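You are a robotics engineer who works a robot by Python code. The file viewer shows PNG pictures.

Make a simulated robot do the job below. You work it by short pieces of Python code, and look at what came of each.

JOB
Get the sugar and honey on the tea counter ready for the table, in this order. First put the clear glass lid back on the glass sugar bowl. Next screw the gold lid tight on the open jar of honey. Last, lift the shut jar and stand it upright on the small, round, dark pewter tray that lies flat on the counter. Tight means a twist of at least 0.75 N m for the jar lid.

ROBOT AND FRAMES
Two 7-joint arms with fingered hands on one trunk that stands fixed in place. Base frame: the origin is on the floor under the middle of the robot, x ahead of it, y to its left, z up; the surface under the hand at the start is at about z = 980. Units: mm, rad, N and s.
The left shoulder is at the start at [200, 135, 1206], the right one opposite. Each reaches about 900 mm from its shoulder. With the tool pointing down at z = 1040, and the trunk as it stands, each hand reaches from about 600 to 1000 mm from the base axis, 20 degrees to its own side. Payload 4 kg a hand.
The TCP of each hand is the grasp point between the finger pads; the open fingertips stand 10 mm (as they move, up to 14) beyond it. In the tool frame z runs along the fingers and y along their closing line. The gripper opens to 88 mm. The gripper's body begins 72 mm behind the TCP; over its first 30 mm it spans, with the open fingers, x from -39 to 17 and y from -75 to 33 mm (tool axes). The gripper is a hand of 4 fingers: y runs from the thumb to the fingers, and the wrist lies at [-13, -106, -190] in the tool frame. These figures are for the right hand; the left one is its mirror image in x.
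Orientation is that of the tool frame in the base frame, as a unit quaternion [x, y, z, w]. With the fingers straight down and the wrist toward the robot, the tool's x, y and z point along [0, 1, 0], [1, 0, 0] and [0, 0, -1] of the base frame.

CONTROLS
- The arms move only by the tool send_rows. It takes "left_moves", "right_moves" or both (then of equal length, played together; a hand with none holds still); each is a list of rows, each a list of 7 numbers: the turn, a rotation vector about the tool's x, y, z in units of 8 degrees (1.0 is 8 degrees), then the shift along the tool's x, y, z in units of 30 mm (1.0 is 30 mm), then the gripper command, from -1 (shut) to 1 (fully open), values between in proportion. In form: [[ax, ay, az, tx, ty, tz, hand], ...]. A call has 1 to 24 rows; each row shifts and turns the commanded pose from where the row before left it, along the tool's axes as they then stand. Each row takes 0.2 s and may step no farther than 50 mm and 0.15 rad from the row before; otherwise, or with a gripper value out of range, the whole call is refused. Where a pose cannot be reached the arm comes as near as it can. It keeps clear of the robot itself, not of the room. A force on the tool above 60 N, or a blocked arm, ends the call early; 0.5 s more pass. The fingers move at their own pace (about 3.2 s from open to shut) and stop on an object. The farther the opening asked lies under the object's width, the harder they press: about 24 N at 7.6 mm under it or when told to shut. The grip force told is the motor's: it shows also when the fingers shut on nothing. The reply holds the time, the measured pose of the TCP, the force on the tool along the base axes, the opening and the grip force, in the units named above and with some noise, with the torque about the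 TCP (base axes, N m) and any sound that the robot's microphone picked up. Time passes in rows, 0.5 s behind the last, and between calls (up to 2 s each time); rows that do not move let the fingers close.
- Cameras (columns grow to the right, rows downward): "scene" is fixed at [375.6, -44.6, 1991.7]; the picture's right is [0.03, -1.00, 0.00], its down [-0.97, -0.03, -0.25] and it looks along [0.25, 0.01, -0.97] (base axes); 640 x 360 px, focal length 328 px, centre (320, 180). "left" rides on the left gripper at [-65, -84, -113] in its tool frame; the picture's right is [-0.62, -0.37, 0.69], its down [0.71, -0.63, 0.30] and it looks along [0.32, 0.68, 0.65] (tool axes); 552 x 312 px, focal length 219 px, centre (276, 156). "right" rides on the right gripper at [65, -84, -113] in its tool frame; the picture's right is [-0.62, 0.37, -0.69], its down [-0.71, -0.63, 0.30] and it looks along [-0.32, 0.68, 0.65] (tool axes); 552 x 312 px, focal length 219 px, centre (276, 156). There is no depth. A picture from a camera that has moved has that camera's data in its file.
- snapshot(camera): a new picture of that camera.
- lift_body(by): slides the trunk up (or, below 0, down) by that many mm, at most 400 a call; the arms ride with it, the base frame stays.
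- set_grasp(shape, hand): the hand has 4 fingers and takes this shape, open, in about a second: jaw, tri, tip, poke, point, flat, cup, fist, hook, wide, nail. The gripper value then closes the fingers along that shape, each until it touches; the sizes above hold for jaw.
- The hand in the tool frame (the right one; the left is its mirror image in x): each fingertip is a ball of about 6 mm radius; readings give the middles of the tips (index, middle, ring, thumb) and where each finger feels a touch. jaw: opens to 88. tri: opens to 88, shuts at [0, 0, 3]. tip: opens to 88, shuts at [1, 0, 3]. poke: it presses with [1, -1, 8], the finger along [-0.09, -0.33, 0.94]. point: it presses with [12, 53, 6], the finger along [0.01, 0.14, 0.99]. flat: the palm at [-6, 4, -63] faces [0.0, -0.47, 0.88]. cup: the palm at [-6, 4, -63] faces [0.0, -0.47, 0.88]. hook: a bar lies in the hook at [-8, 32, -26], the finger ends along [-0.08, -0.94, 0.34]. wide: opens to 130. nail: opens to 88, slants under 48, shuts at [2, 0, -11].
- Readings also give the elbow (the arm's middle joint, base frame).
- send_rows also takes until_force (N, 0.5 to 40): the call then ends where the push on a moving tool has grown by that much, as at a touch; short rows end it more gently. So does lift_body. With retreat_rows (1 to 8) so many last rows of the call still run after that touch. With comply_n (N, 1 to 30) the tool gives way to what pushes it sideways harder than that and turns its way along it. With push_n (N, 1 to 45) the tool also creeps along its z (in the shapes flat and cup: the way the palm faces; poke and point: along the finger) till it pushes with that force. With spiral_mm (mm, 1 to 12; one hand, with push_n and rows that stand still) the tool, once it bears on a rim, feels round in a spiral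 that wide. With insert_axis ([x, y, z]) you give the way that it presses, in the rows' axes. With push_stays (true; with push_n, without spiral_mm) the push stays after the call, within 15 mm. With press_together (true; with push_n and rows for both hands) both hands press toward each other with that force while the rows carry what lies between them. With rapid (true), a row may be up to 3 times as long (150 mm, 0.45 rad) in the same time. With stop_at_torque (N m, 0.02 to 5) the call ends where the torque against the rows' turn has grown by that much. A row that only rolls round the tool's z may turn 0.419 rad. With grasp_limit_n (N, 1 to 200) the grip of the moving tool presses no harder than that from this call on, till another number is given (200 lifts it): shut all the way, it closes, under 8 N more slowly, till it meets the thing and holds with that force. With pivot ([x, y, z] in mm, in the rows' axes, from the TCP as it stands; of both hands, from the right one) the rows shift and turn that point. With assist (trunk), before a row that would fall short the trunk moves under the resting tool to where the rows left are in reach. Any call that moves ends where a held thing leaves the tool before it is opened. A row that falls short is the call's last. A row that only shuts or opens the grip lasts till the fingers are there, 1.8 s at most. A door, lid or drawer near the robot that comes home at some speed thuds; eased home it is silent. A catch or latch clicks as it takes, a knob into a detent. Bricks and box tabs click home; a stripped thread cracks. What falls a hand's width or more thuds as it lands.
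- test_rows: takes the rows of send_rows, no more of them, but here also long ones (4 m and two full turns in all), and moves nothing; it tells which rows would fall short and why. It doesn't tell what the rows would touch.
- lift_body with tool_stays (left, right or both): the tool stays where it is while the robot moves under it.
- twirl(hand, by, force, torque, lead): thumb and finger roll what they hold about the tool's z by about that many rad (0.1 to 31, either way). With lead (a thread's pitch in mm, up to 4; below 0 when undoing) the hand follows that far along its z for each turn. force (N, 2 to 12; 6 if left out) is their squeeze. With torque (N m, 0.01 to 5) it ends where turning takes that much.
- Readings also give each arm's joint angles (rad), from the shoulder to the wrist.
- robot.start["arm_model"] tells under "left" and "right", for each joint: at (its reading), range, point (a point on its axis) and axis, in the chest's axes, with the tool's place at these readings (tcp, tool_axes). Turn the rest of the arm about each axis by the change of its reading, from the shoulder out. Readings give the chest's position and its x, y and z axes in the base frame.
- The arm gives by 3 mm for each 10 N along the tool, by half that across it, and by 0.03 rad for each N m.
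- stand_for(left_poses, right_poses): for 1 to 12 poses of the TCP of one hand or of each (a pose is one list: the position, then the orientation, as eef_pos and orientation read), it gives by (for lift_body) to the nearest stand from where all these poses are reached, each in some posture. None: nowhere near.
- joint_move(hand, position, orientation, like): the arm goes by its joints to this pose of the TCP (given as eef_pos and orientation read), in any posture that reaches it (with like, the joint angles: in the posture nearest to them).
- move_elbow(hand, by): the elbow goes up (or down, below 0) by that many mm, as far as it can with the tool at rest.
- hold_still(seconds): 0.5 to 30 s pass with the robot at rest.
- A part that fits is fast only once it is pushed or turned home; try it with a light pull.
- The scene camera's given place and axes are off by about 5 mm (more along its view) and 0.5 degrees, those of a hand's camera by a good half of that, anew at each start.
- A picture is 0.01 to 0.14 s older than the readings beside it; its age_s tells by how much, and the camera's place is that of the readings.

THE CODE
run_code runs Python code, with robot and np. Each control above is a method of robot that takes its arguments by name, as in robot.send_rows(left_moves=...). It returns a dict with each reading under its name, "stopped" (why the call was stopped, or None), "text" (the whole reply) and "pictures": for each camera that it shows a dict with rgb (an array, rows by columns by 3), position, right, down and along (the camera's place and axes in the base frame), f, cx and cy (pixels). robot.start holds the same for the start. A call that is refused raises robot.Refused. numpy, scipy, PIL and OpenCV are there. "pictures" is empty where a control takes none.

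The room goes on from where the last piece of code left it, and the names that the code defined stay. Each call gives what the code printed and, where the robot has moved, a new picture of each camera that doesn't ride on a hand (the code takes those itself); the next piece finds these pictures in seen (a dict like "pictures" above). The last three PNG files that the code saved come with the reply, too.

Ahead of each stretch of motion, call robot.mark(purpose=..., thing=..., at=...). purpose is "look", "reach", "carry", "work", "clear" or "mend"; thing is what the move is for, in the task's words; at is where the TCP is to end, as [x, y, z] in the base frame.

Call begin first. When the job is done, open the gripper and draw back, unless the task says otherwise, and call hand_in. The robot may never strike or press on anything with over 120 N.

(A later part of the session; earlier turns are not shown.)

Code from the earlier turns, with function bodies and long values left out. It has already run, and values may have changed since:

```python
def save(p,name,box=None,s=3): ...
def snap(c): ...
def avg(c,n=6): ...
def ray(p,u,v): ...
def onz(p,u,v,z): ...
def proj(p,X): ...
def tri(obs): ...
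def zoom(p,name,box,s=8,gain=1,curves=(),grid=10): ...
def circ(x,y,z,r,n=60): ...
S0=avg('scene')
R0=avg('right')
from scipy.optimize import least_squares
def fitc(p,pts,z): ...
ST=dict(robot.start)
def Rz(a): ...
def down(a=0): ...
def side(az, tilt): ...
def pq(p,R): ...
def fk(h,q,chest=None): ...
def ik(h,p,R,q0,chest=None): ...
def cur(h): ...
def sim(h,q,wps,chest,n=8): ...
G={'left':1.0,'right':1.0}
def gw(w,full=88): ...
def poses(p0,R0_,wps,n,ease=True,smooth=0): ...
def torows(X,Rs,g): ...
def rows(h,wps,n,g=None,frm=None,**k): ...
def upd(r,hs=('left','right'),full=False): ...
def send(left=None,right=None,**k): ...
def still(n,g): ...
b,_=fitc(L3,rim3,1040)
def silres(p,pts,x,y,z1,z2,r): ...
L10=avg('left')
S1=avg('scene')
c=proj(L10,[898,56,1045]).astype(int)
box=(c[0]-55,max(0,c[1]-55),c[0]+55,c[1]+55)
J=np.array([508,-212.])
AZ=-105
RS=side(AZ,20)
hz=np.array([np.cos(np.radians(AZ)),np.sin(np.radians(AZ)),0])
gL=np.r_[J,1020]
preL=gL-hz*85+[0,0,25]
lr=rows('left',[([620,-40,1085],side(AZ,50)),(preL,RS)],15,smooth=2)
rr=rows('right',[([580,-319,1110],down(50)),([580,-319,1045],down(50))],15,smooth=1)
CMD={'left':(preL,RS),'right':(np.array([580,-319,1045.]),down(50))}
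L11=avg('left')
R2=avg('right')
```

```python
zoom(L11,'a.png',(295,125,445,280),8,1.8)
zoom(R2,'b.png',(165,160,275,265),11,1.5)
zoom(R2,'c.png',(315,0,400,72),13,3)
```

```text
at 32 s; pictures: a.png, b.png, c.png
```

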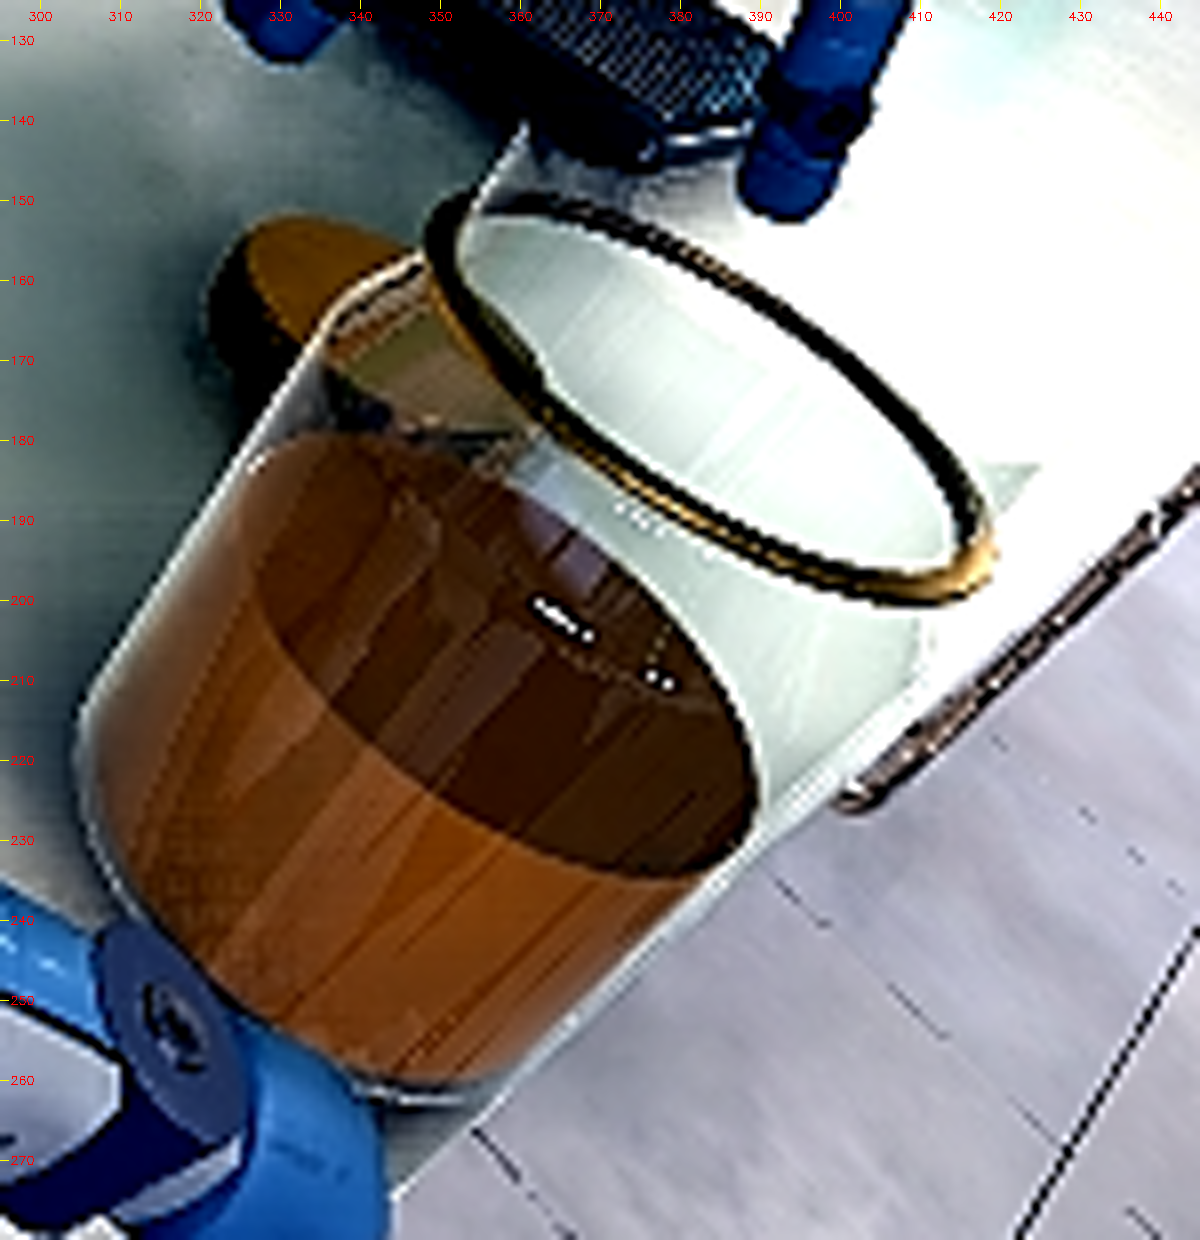

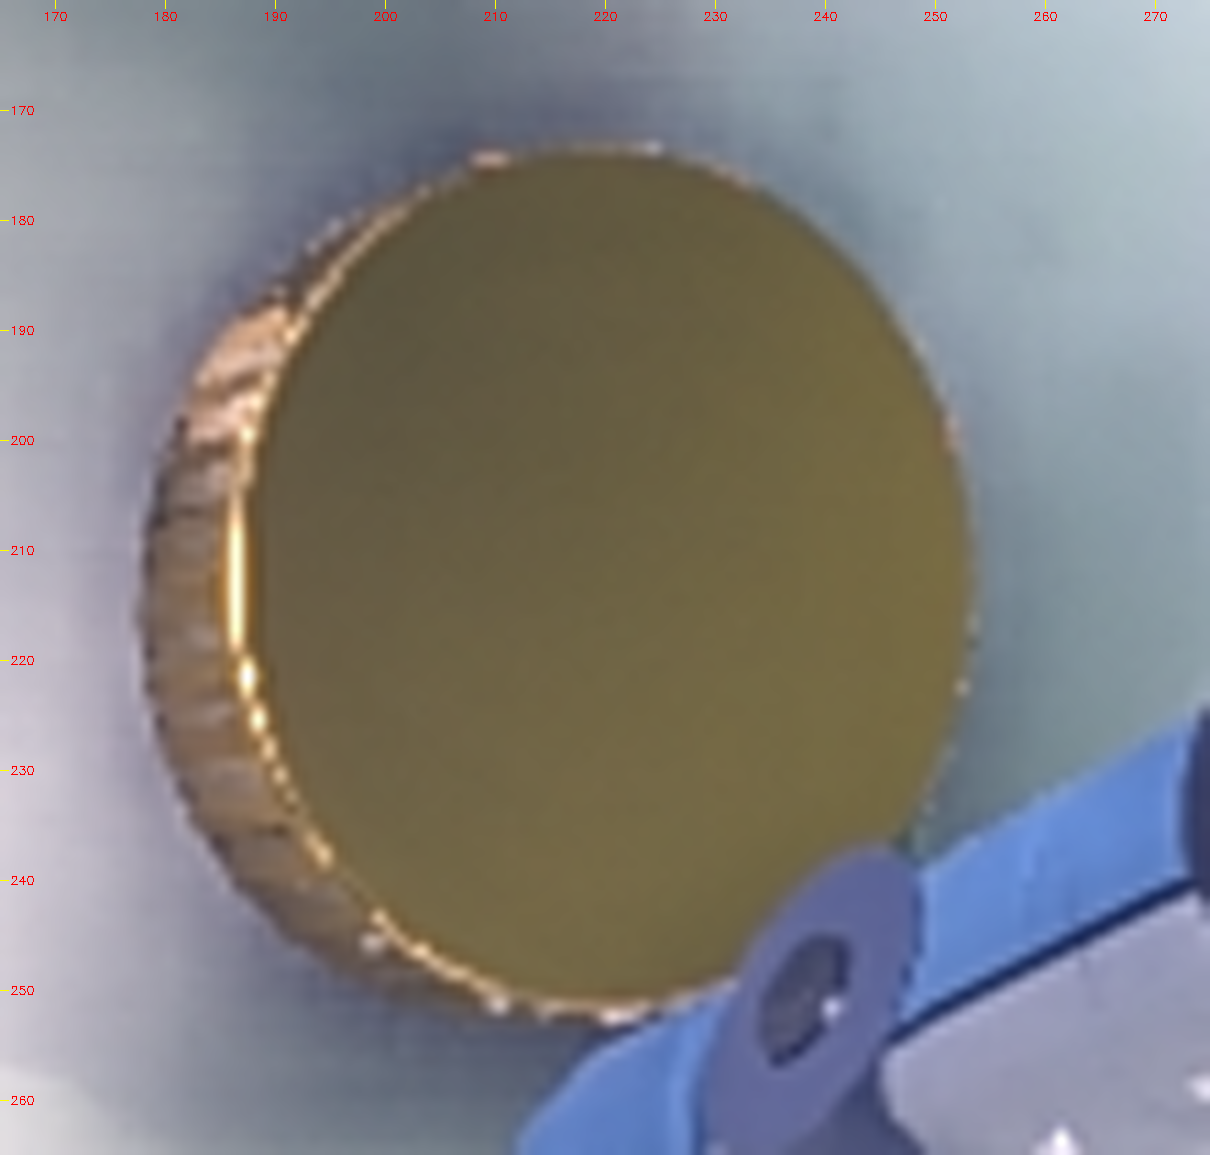

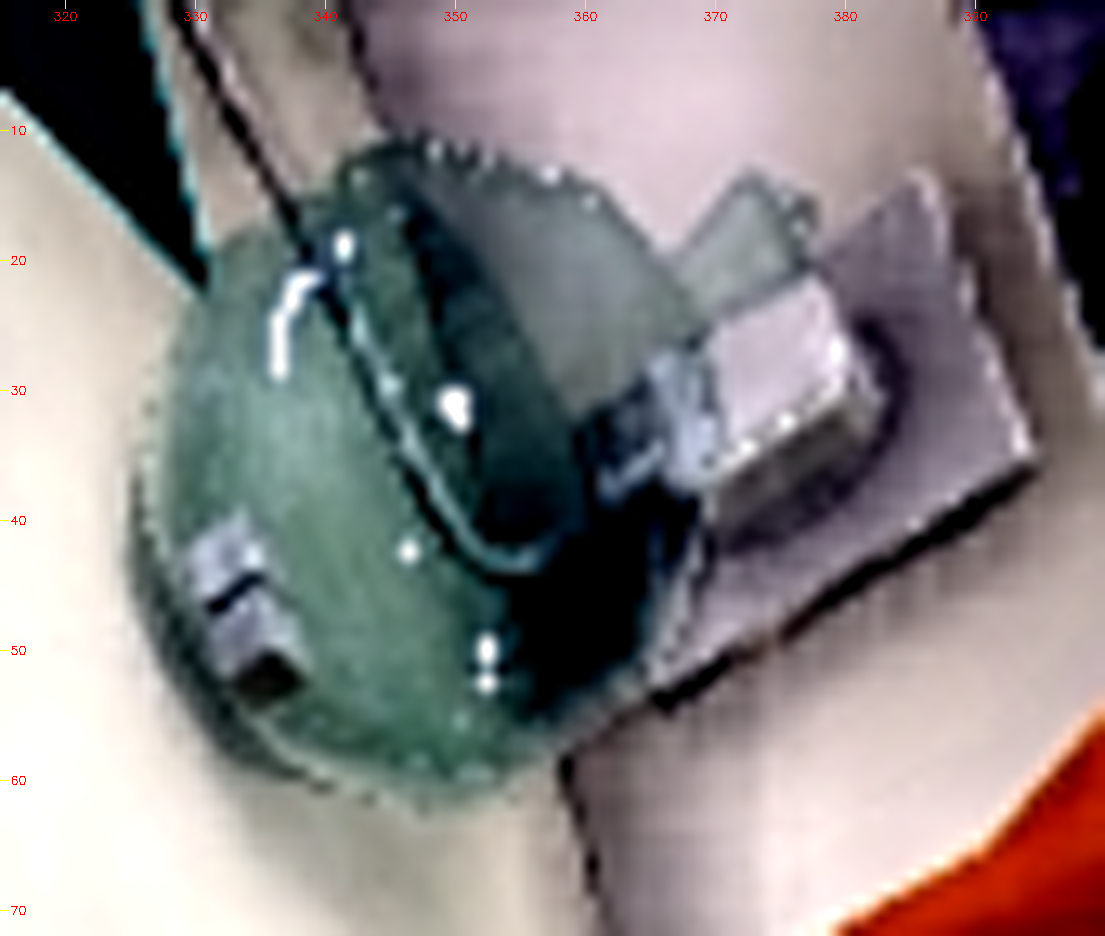

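```python
gold2=[(220,172.8),(233,176),(244,185),(251,197.5),(253.7,213),(251.7,228),(221,253),(210,252),(197,248.3),(186,239.5),(179.7,228),(177.7,214),(180.5,200),(186,190),(196,180),(209,173.8)]
f=least_squares(lambda c:silres(R2,gold2,c[0],c[1],980,c[2],c[3]),[578,-319,995,32]);print('gold',f.x,np.std(f.fun));GC=f.x
ringL=[(350,156),(353,152),(360,150.3),(372,153),(390,162.5),(405,174),(414,185),(416.8,192),(415,197.5),(409,199),(395,196.5),(378,187.5),(363,176),(353,164)]
ringR=[(125,5),(140,19),(160,34),(180,44.5),(200,49),(215,47),(224,39),(225.5,25),(222,12),(216,2)]
def rres(P,pts,x,y,z,r): return np.array([np.hypot(*(onz(P,u,v,z)[:2]-[x,y]))-r for u,v in pts])
f=least_squares(lambda c:np.r_[rres(L11,ringL,*c),rres(R2,ringR,*c)],[508,-212,1070,30]);print('ring',f.x,np.std(f.fun));JR=f.x
print(fitc(L11,ringL,JR[2]),fitc(R2,ringR,JR[2]))
zoom(L11,'a.png',(295,125,445,280),8,1,[circ(*JR),circ(*JR[:2],1082,28),circ(*JR[:2],1058,34),circ(*JR[:2],983,34),circ(*GC),circ(*GC[:2],980,GC[3])])
zoom(R2,'c.png',(315,0,400,72),13,1.6,[circ(898,56,1040,50),circ(898,56,1094,11,12)])
# camera bias from own fingertips
p,R=CMD['right']
zoom(R2,'b.png',(190,120,330,300),6,1,[np.array([p+R@np.array(t) for t in ST['right_fingertips']])])
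print(R.T@(R2['position']-p))
```

```text
gold [ 578.06 -318.8   992.36   33.2 ] 0.27811314917181656
ring [ 508.14 -213.24 1068.84   30.17] 0.8645453593452304
(array([ 508.5, -213.2,   29.9]), np.float64(0.28)) (array([ 505.6, -211.1,   32.3]), np.float64(0.32))
[  67.27  -83.34 -115.4 ]
at 32 s; pictures: a.png, c.png, b.png
```

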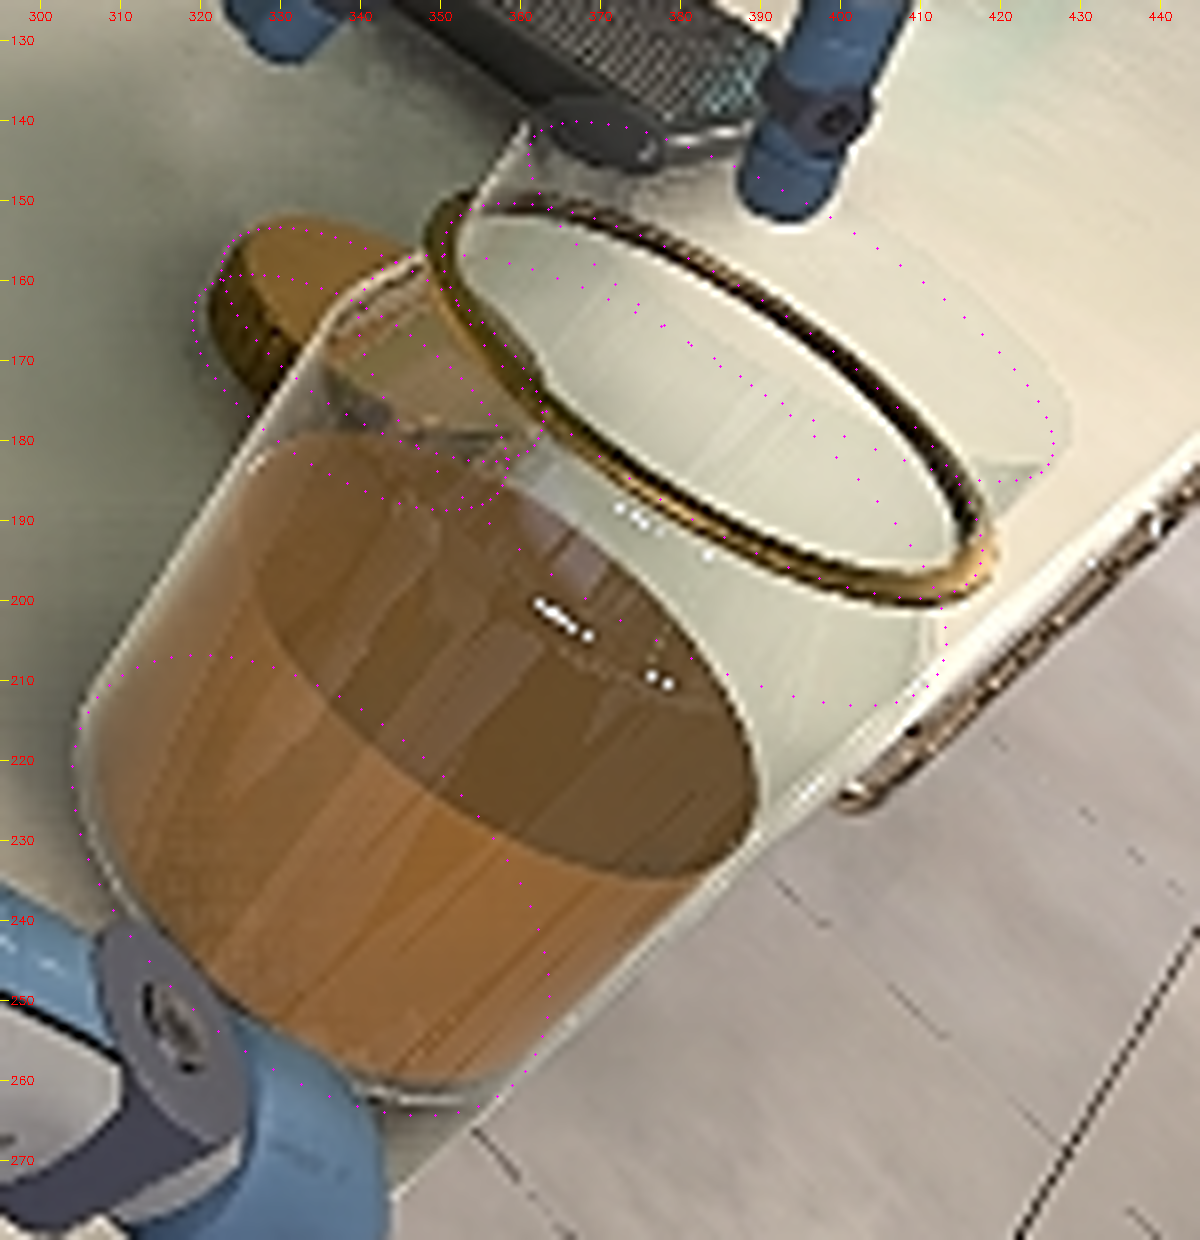

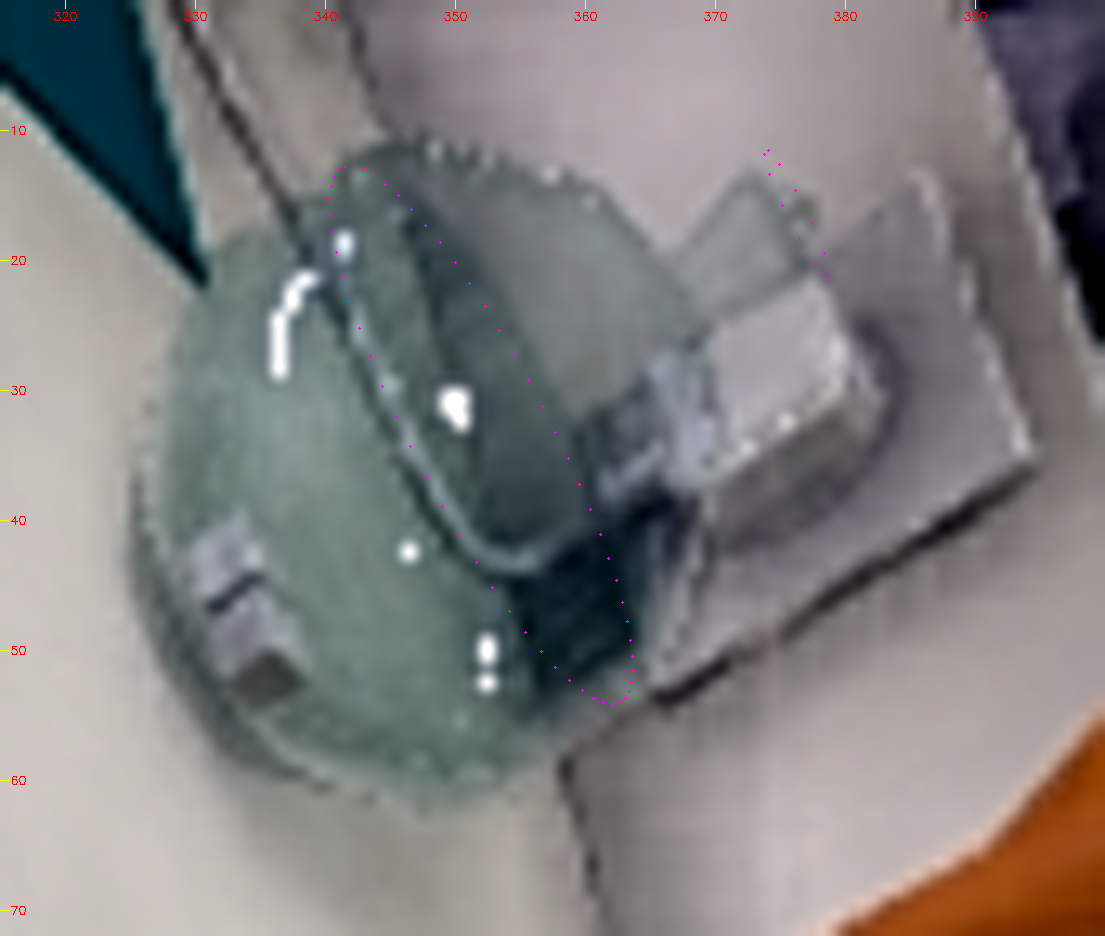

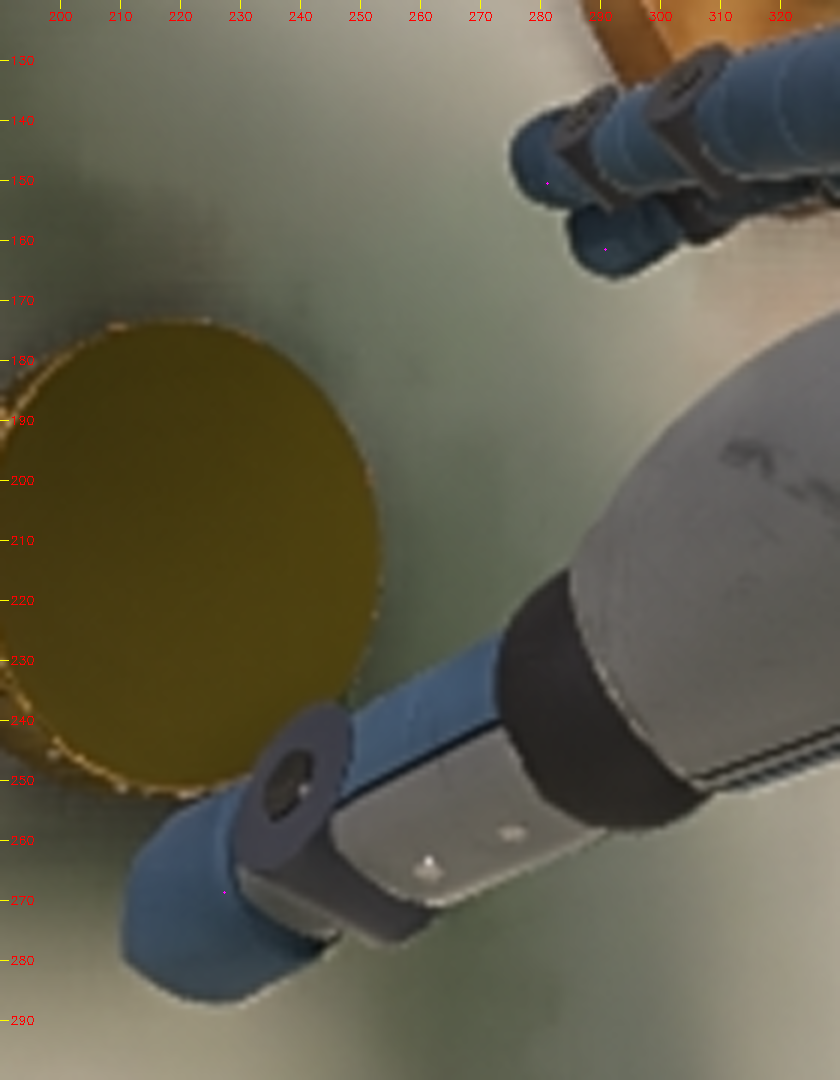

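```python
def mv(h,wps,n,g=None,**k):
    r=rows(h,wps,n,g,frm=CMD[h],**k);CMD[h]=(np.array(wps[-1][0],float),wps[-1][1]);return r
CMD['left']=(np.array([529.3,-128.5,1044.5]),RS);CMD['right']=(np.array([580.8,-318.4,1045.5]),down(50))
J=np.array([508.3,-213.]);gL=np.r_[J,1021]+hz*3
lr=mv('left',[(gL-hz*30+[0,0,5],RS),(gL,RS)],7,1.0)
rr=mv('right',[([578.3,-318.8,1010],down(50)),([578.3,-318.8,991.3],down(50))],7,gw(82))
send(left=lr,right=rr)
L12=avg('left',3);R3=avg('right',3)
zoom(L12,'a.png',(180,80,440,300),5,1,grid=20)
zoom(R3,'b.png',(160,100,360,300),5,1,grid=20)
```

```text
t 36.6 stopped None chest 1204.6
   left_eef_pos: [507.0, -213.9, 1023.4]
   left_orientation: [0.651, 0.498, -0.456, 0.347]
   left_contact_force: [0.4, 0.5, 0.1]
   left_ft_torque: [0.01, -0.03, 0.03]
   left_gripper_width: 81.1
   left_gripper_force: 0.1
   left_shape: jaw
   left_fingertips: [[-5.3, 49.8, 2.3], [9.0, 50.7, 3.2], [23.3, 50.3, 0.3], [0.2, -50.4, 0.9]]
   left_joint angles: [-0.04, 1.011, 0.499, 2.398, 2.51, 1.162, -2.262]
   left_elbow: [522.3, 103.6, 1369.5]
   right_eef_pos: [578.5, -318.7, 990.5]
   right_orientation: [0.342, 0.94, 0.0, -0.001]
   right_contact_force: [0.3, 0.6, 0.3]
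   right_ft_torque: [0.03, 0.0, -0.01]
   right_gripper_width: 79.5
   right_gripper_force: 0.1
   right_shape: tri
   right_fingertips: [[7.1, 46.8, 3.4], [-8.0, 46.3, 4.1], [-21.5, -6.3, -45.5], [-0.3, -46.5, 2.1]]
   right_joint angles: [0.691, 0.689, -0.021, 2.044, 1.093, 0.763, -2.531]
   right_elbow: [397.1, -302.8, 1459.3]
   left joints allow a turn about the tool's z of: [1.396, -4.014]
   right joints allow a turn about the tool's z of: [6.283, -2.793]
at 38 s; pictures: scene, a.png, b.png
```

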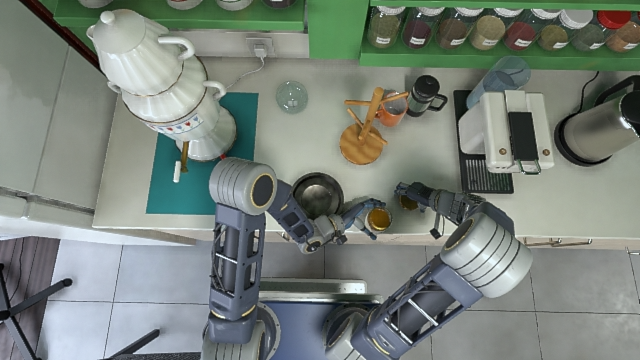

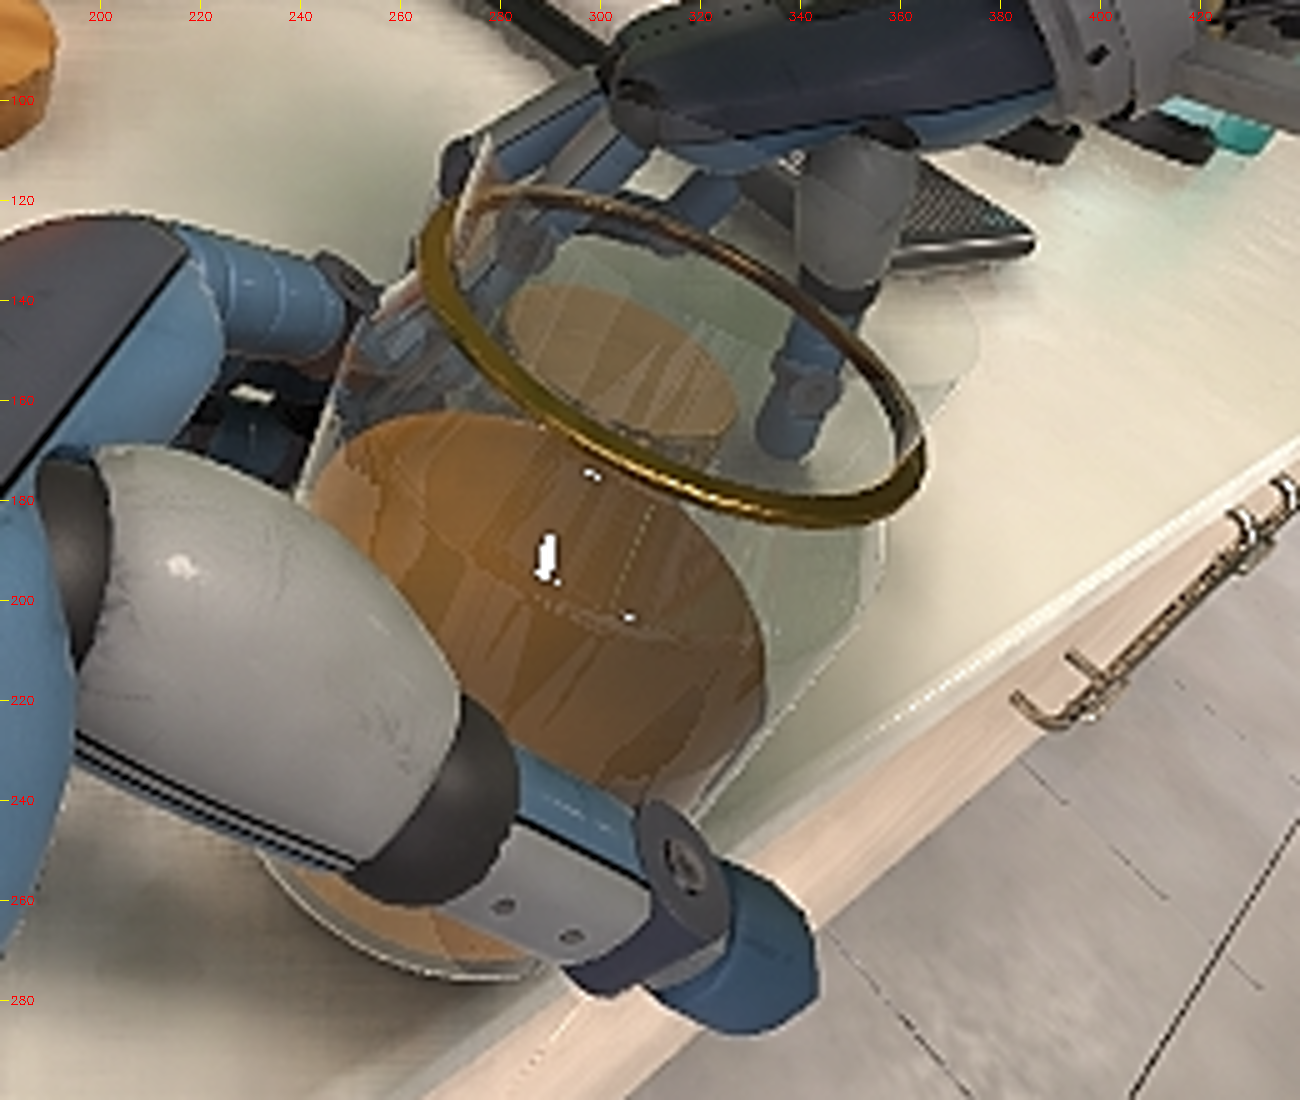

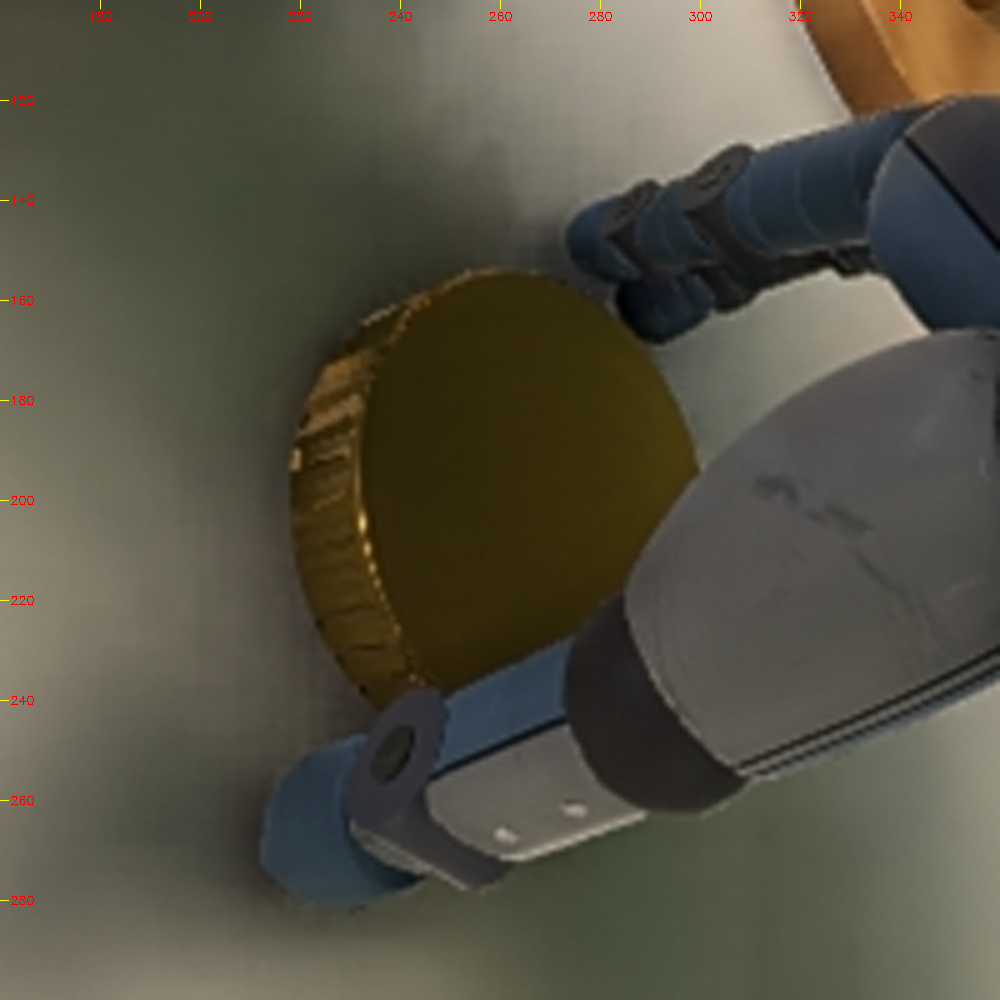

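```python
ring12=[(266.5,131),(269,123),(278,119),(292,119.5),(312,125.5),(335,138),(353,153),(362.5,168),(360,178),(348,182.5),(328,180),(305,171),(285,158),(272,144)]
print(fitc(L12,ring12,1069))
send(left=still(2,-1),right=still(2,-1),grasp_limit_n=200)
L13=avg('left',3);R4=avg('right',3)
zoom(L13,'a.png',(220,80,420,300),5,1,[circ(*J,1069,30)],grid=20)
zoom(R4,'b.png',(160,100,360,300),5,1,[circ(*GC),circ(*GC[:2],980,GC[3])],grid=20)
```

```text
(array([ 506.2, -209. ,   28.5]), np.float64(0.73))
t 41.8 stopped None chest 1204.6
   left_eef_pos: [506.8, -214.0, 1023.5]
   left_orientation: [0.651, 0.498, -0.455, 0.347]
   left_contact_force: [-0.6, 0.1, 0.4]
   left_mean force: [-0.1, -0.09, -0.1]
   left_ft_torque: [-0.01, -0.06, 0.02]
   left_gripper_width: 60.4
   left_gripper_force: 24.1
   left_shape: jaw
   left_fingertips: [[-5.1, 39.9, 4.3], [9.1, 39.7, 3.4], [22.9, 40.5, 0.1], [0.4, -35.3, 3.1]]
   left_touch: [[-4.7, 36.3, 4.1], [9.1, 35.7, 2.4], [23.6, 36.4, -0.1], [0.5, -33.0, 1.9]]
   left_joint angles: [-0.04, 1.011, 0.499, 2.398, 2.508, 1.164, -2.264]
   left_elbow: [522.3, 103.6, 1369.5]
   right_eef_pos: [578.5, -318.7, 990.5]
   right_orientation: [0.342, 0.94, 0.0, 0.0]
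   right_contact_force: [0.6, 0.3, 0.4]
   right_mean force: [-0.04, 0.04, 0.25]
   right_ft_torque: [0.01, -0.02, -0.04]
   right_gripper_width: 64.4
   right_gripper_force: 24.0
   right_shape: tri
   right_fingertips: [[7.3, 37.4, 6.2], [-7.3, 36.8, 2.8], [-21.5, -5.8, -50.7], [0.6, -32.7, 2.9]]
   right_touch: [[6.2, 32.4, -1.1], [-7.4, 34.1, 2.4], -, [0.2, -29.0, 3.5]]
   right_joint angles: [0.691, 0.689, -0.021, 2.044, 1.093, 0.764, -2.531]
   right_elbow: [397.1, -302.8, 1459.3]
   left joints allow a turn about the tool's z of: [1.396, -4.014]
   right joints allow a turn about the tool's z of: [6.283, -2.793]
at 42 s; pictures: scene, a.png, b.png
```

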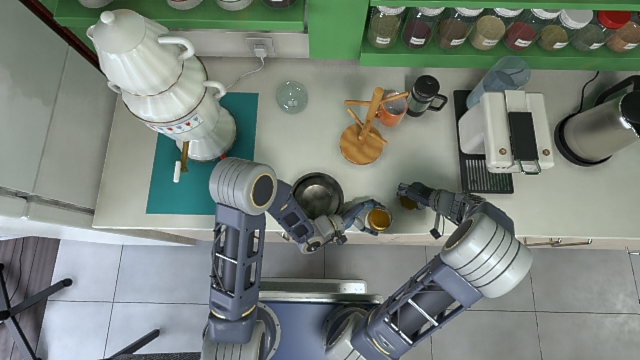

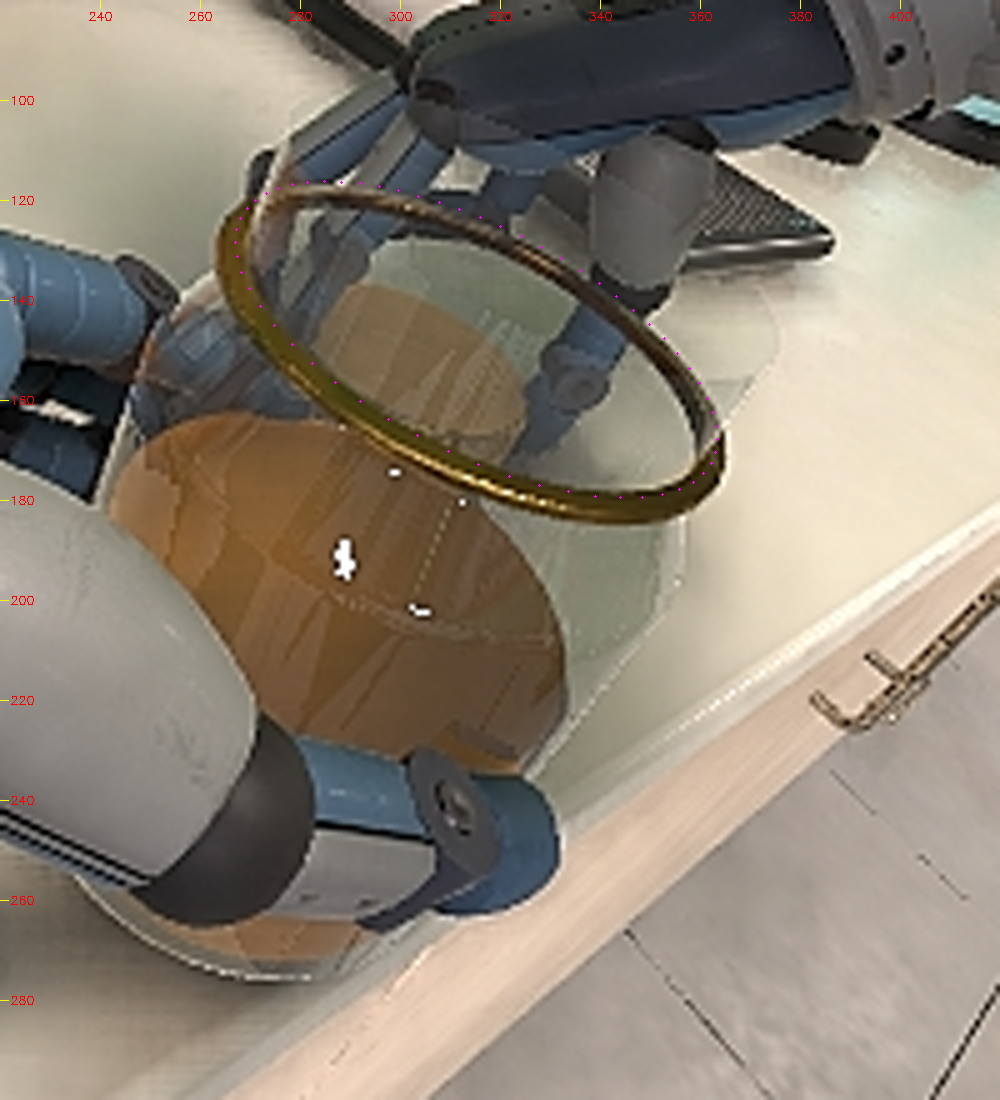

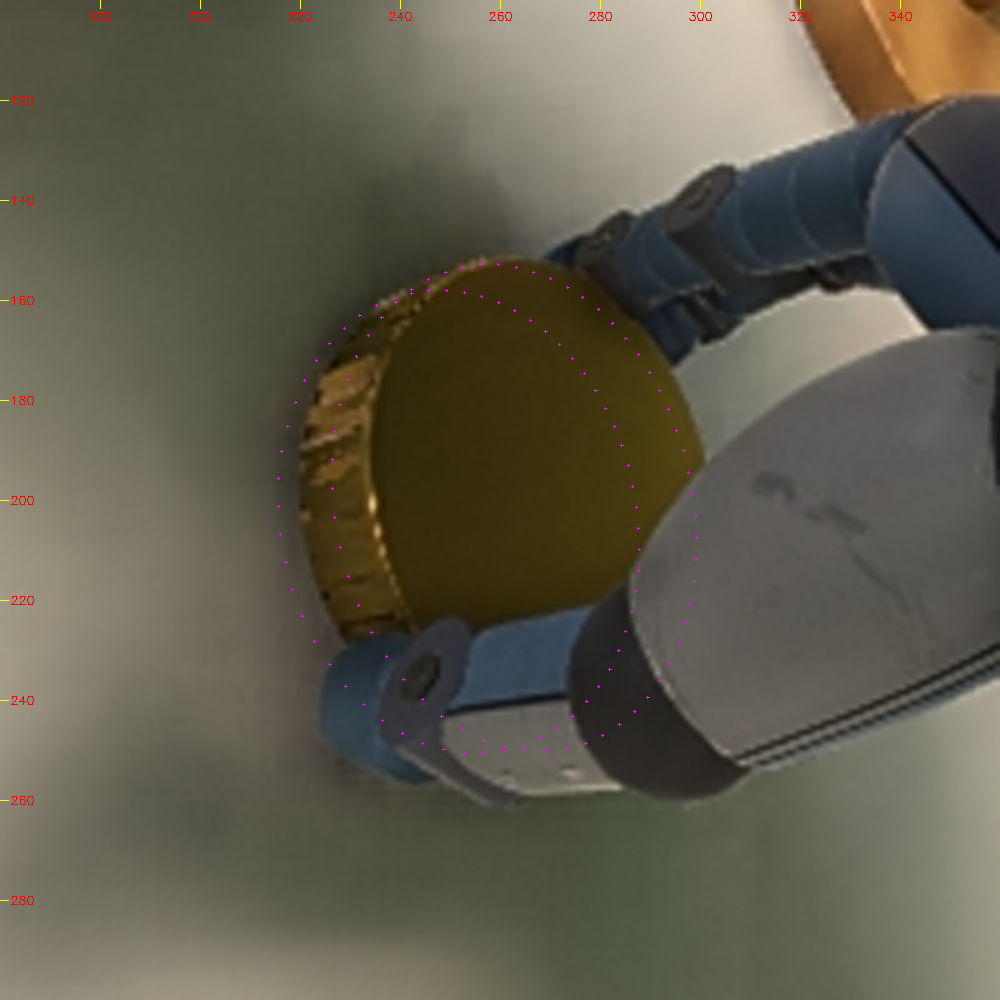

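```python
print([onz(S0,486,172,z).round() for z in (1150,1200,1250)], tri([(S0,515,172),(R0,878/2.5,712/2.5)]))
robot.mark(purpose='carry',thing='gold lid',at=[508,-213,1085])
wps=[([577,-317,1060],down(60)),([562,-295,1118],down(80)),([520,-228,1116],down(125)),([508.5,-213.5,1106],down(150))]
rr=rows('right',wps,19,frm=CMD['right'],smooth=1)
print(np.abs(np.array(rr)).max(0))
t=robot.test_rows(right_moves=rr)['text'];print(t)
for q,e,P in sim('right',np.array(ST['right_joint angles']),wps,1205): print('    ',q,round(e,1),P[3].round(),P[5].round())
```

```text
[array([ 624., -481., 1150.]), array([ 609., -455., 1200.]), array([ 594., -429., 1250.])] (array([ 613.41, -508.42, 1224.98]), [array([-2.2, -4.1]), array([0.5, 9.4])])
[0.   0.   0.76 0.22 0.35 0.87 1.  ]
every row is in reach
right fingertips at the last pose, as now bent (base frame): [[473.0, -200.0, 1100.0], [480.0, -188.0, 1103.0], [524.0, -198.0, 1157.0], [536.0, -230.0, 1103.0]]
     [ 0.64  0.56 -0.07  1.97  0.87  0.96 -2.39] 0.0 [ 378. -271. 1491.] [ 535. -415. 1250.]
     [ 0.6   0.47 -0.06  1.9   0.64  1.19 -2.42] 0.0 [ 360. -247. 1511.] [ 556. -401. 1308.]
     [ 0.47  0.43  0.07  1.97  0.31  1.32 -2.75] 0.0 [ 366. -217. 1517.] [ 591. -308. 1306.]
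     [ 0.4   0.45  0.14  1.99  0.1   1.33 -2.93] 0.0 [ 376. -204. 1514.] [ 606. -256. 1296.]
at 42 s; pictures: scene
```

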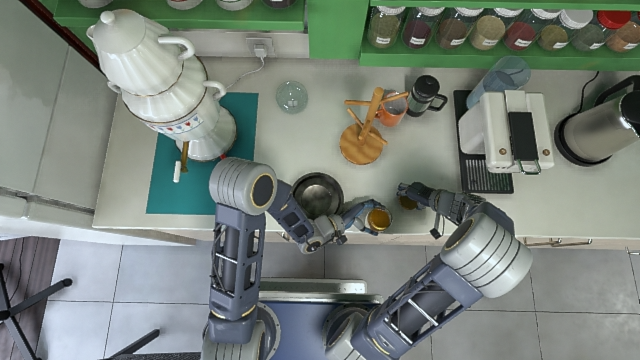

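```python
wps=[([576,-315,1050],down(50)),([556,-287,1118],down(55)),([519,-229,1117],down(95)),([509.8,-214,1106],down(145))]
rr=mv('right',wps,21,smooth=1)
print(np.abs(np.array(rr)).max(0))
send(right=rr)
L14=avg('left',4);R5=avg('right',4);p,R=cur('right')
zoom(L14,'a.png',(240,50,440,220),6,1,grid=10)
zoom(R5,'b.png',(160,120,330,280),7,1,grid=10)
```

```text
[0.   0.   0.76 0.43 0.26 0.97 1.  ]
t 46.4 stopped None chest 1203.7
   right_eef_pos: [509.0, -213.6, 1107.1]
   right_orientation: [-0.463, 0.887, 0.002, -0.001]
   right_contact_force: [0.1, -0.1, -0.1]
   right_ft_torque: [0.0, -0.02, -0.01]
   right_gripper_width: 56.2
   right_gripper_force: 23.4
   right_shape: tri
   right_fingertips: [[7.0, 36.6, 4.9], [-7.3, 36.8, 2.8], [-21.4, -2.2, -55.3], [0.3, -32.3, 3.5]]
   right_touch: [[6.1, 33.3, 2.9], [-6.9, 33.9, 3.0], -, [-0.2, -29.2, 2.8]]
   right_joint angles: [0.422, 0.438, 0.138, 1.998, 0.143, 1.332, -2.89]
   right_elbow: [372.1, -207.1, 1516.5]
   right joints allow a turn about the tool's z of: [2.094, -1.571]
at 46 s; pictures: scene, a.png, b.png
```

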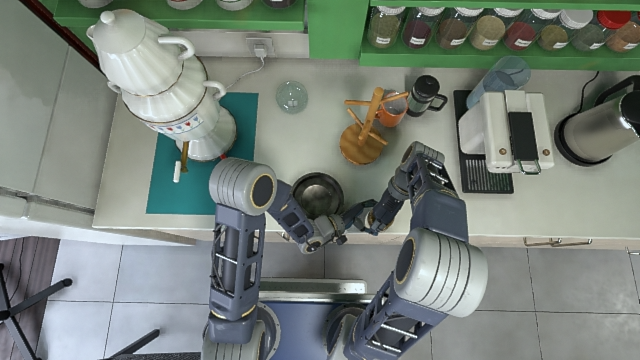

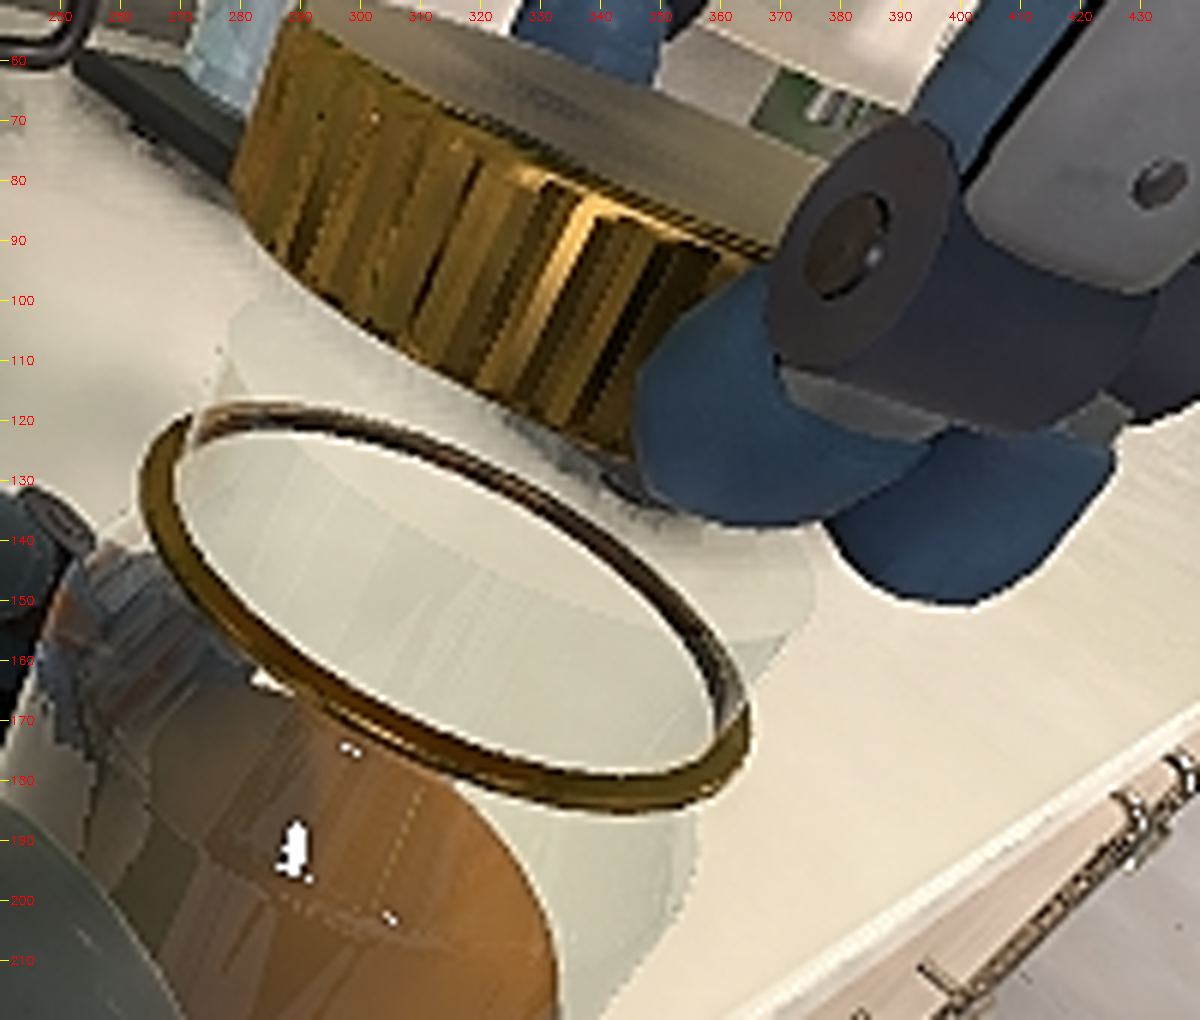

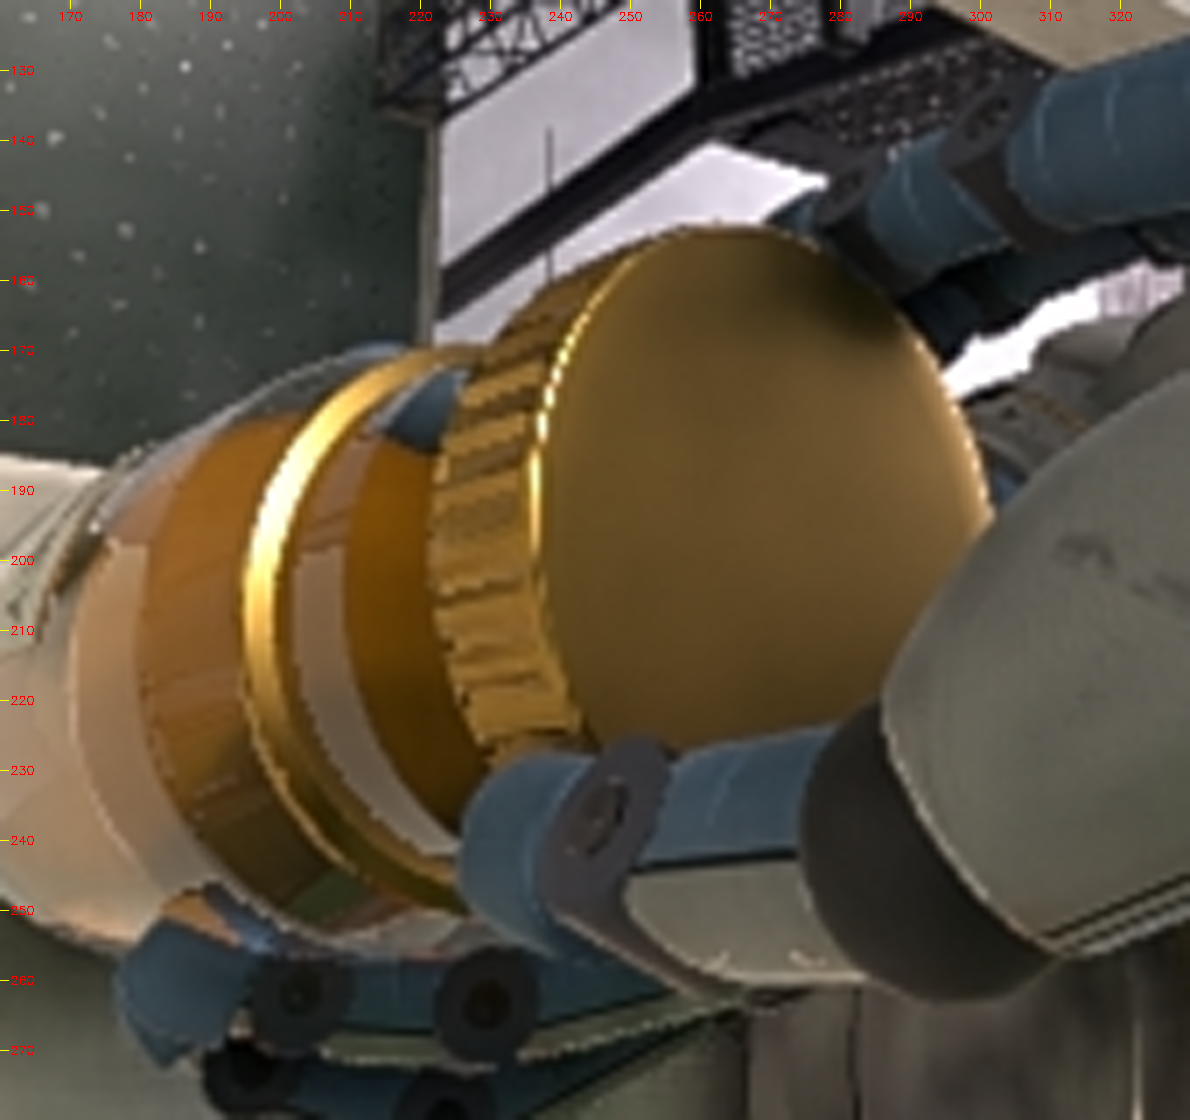

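```python
zoom(L14,'a.png',(250,20,430,200),6,1,grid=10)
def circ3(c,n,r,N=360):
    n=np.array(n,float);n/=np.linalg.norm(n);a=np.cross([0,1,0],n);a/=np.linalg.norm(a);b_=np.cross(n,a)
    t=np.linspace(0,2*np.pi,N,endpoint=False);return np.array(c)+r*(np.outer(np.cos(t),a)+np.outer(np.sin(t),b_))
def pd(P,pts,C):
    uv=proj(P,C);A=uv;B=np.roll(uv,-1,0);d=B-A;out=[]
    for q in pts:
        t=np.clip(((q-A)*d).sum(1)/(d*d).sum(1),0,1);e=A+t[:,None]*d-q;k=np.argmin((e*e).sum(1))
        out.append(np.sign(d[k,0]*e[k,1]-d[k,1]*e[k,0])*np.linalg.norm(e[k]))
    return np.array(out)
ring14=[(266,131),(269,123),(278,119.8),(292,119.7),(312,125),(335,137.5),(353,154),(362.3,170),(359,179),(346,182.5),(328,180),(305,171.5),(285,159),(272,145)]
ring5=[(225,170.5),(216,172.5),(207,179.5),(200.3,190),(197,205),(197.7,218),(202,231),(210,241.5),(222,247.5)]
f=least_squares(lambda c:np.r_[pd(L14,ring14,circ3(c[:3],[0,0,1],c[3])),pd(R5,ring5,circ3(c[:3],[0,0,1],c[3]))],[508,-213,1069,30]);print('ring',f.x,np.std(f.fun));JR=f.x
for P,pts in((L14,ring14),(R5,ring5)):
    f=least_squares(lambda c:pd(P,pts,circ3(c[:3],[0,0,1],30.3)),[508,-213,1069]);print('ring1',f.x,np.std(f.fun))
capRt=[(262,151.8),(274,154),(286,163),(295,175),(301,191),(250,156.5),(243,165.5),(238,178),(236.2,192),(237.5,207),(242,223)]
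capRb=[(231,166.5),(225,177),(221.7,187),(221.2,197),(222.5,210),(226,222)]
capLb=[(279,83),(284,91),(295,101),(310,110.5),(325,118.5),(345,127.5)]
capLt=[(290,53),(300,60),(320,71),(345,83),(366,92)]
def capres(c,r=32.6):
    n=np.array([c[3],c[4],1]);n/=np.linalg.norm(n);Cb=circ3(c[:3],n,r);Ct=circ3(c[:3]+n*c[5],n,r-.4)
    return np.r_[pd(R5,capRt,Ct),pd(R5,capRb,Cb),pd(L14,capLb,Cb),pd(L14,capLt,Ct)]
f=least_squares(lambda c:capres(c,c[6]),[508,-213,1096,0,0,14,32.6]);print('cap',f.x,np.degrees(f.x[3:5]),np.std(f.fun));CP=f.x
n=np.array([*CP[3:5],1])
cs=[circ3(CP[:3],n,CP[6],60),circ3(CP[:3]+n*CP[5],n,CP[6],60),circ(*JR),circ(*JR[:2],1082,28.3)]
zoom(L14,'b.png',(250,20,430,200),6,1,cs);zoom(R5,'c.png',(160,120,330,280),7,1,cs)
```

```text
ring [ 508.34 -212.8  1067.15   30.08] 0.7862559893859024
ring1 [ 508.64 -213.93 1066.57] 0.5799155741147618
ring1 [ 510.01 -214.84 1073.44] 0.3488811105783888
cap [ 508.29 -208.96 1098.48   -0.01    0.06   14.04   33.16] [-0.52  3.31] 0.6986999867867799
at 46 s; pictures: a.png, b.png, c.png
```

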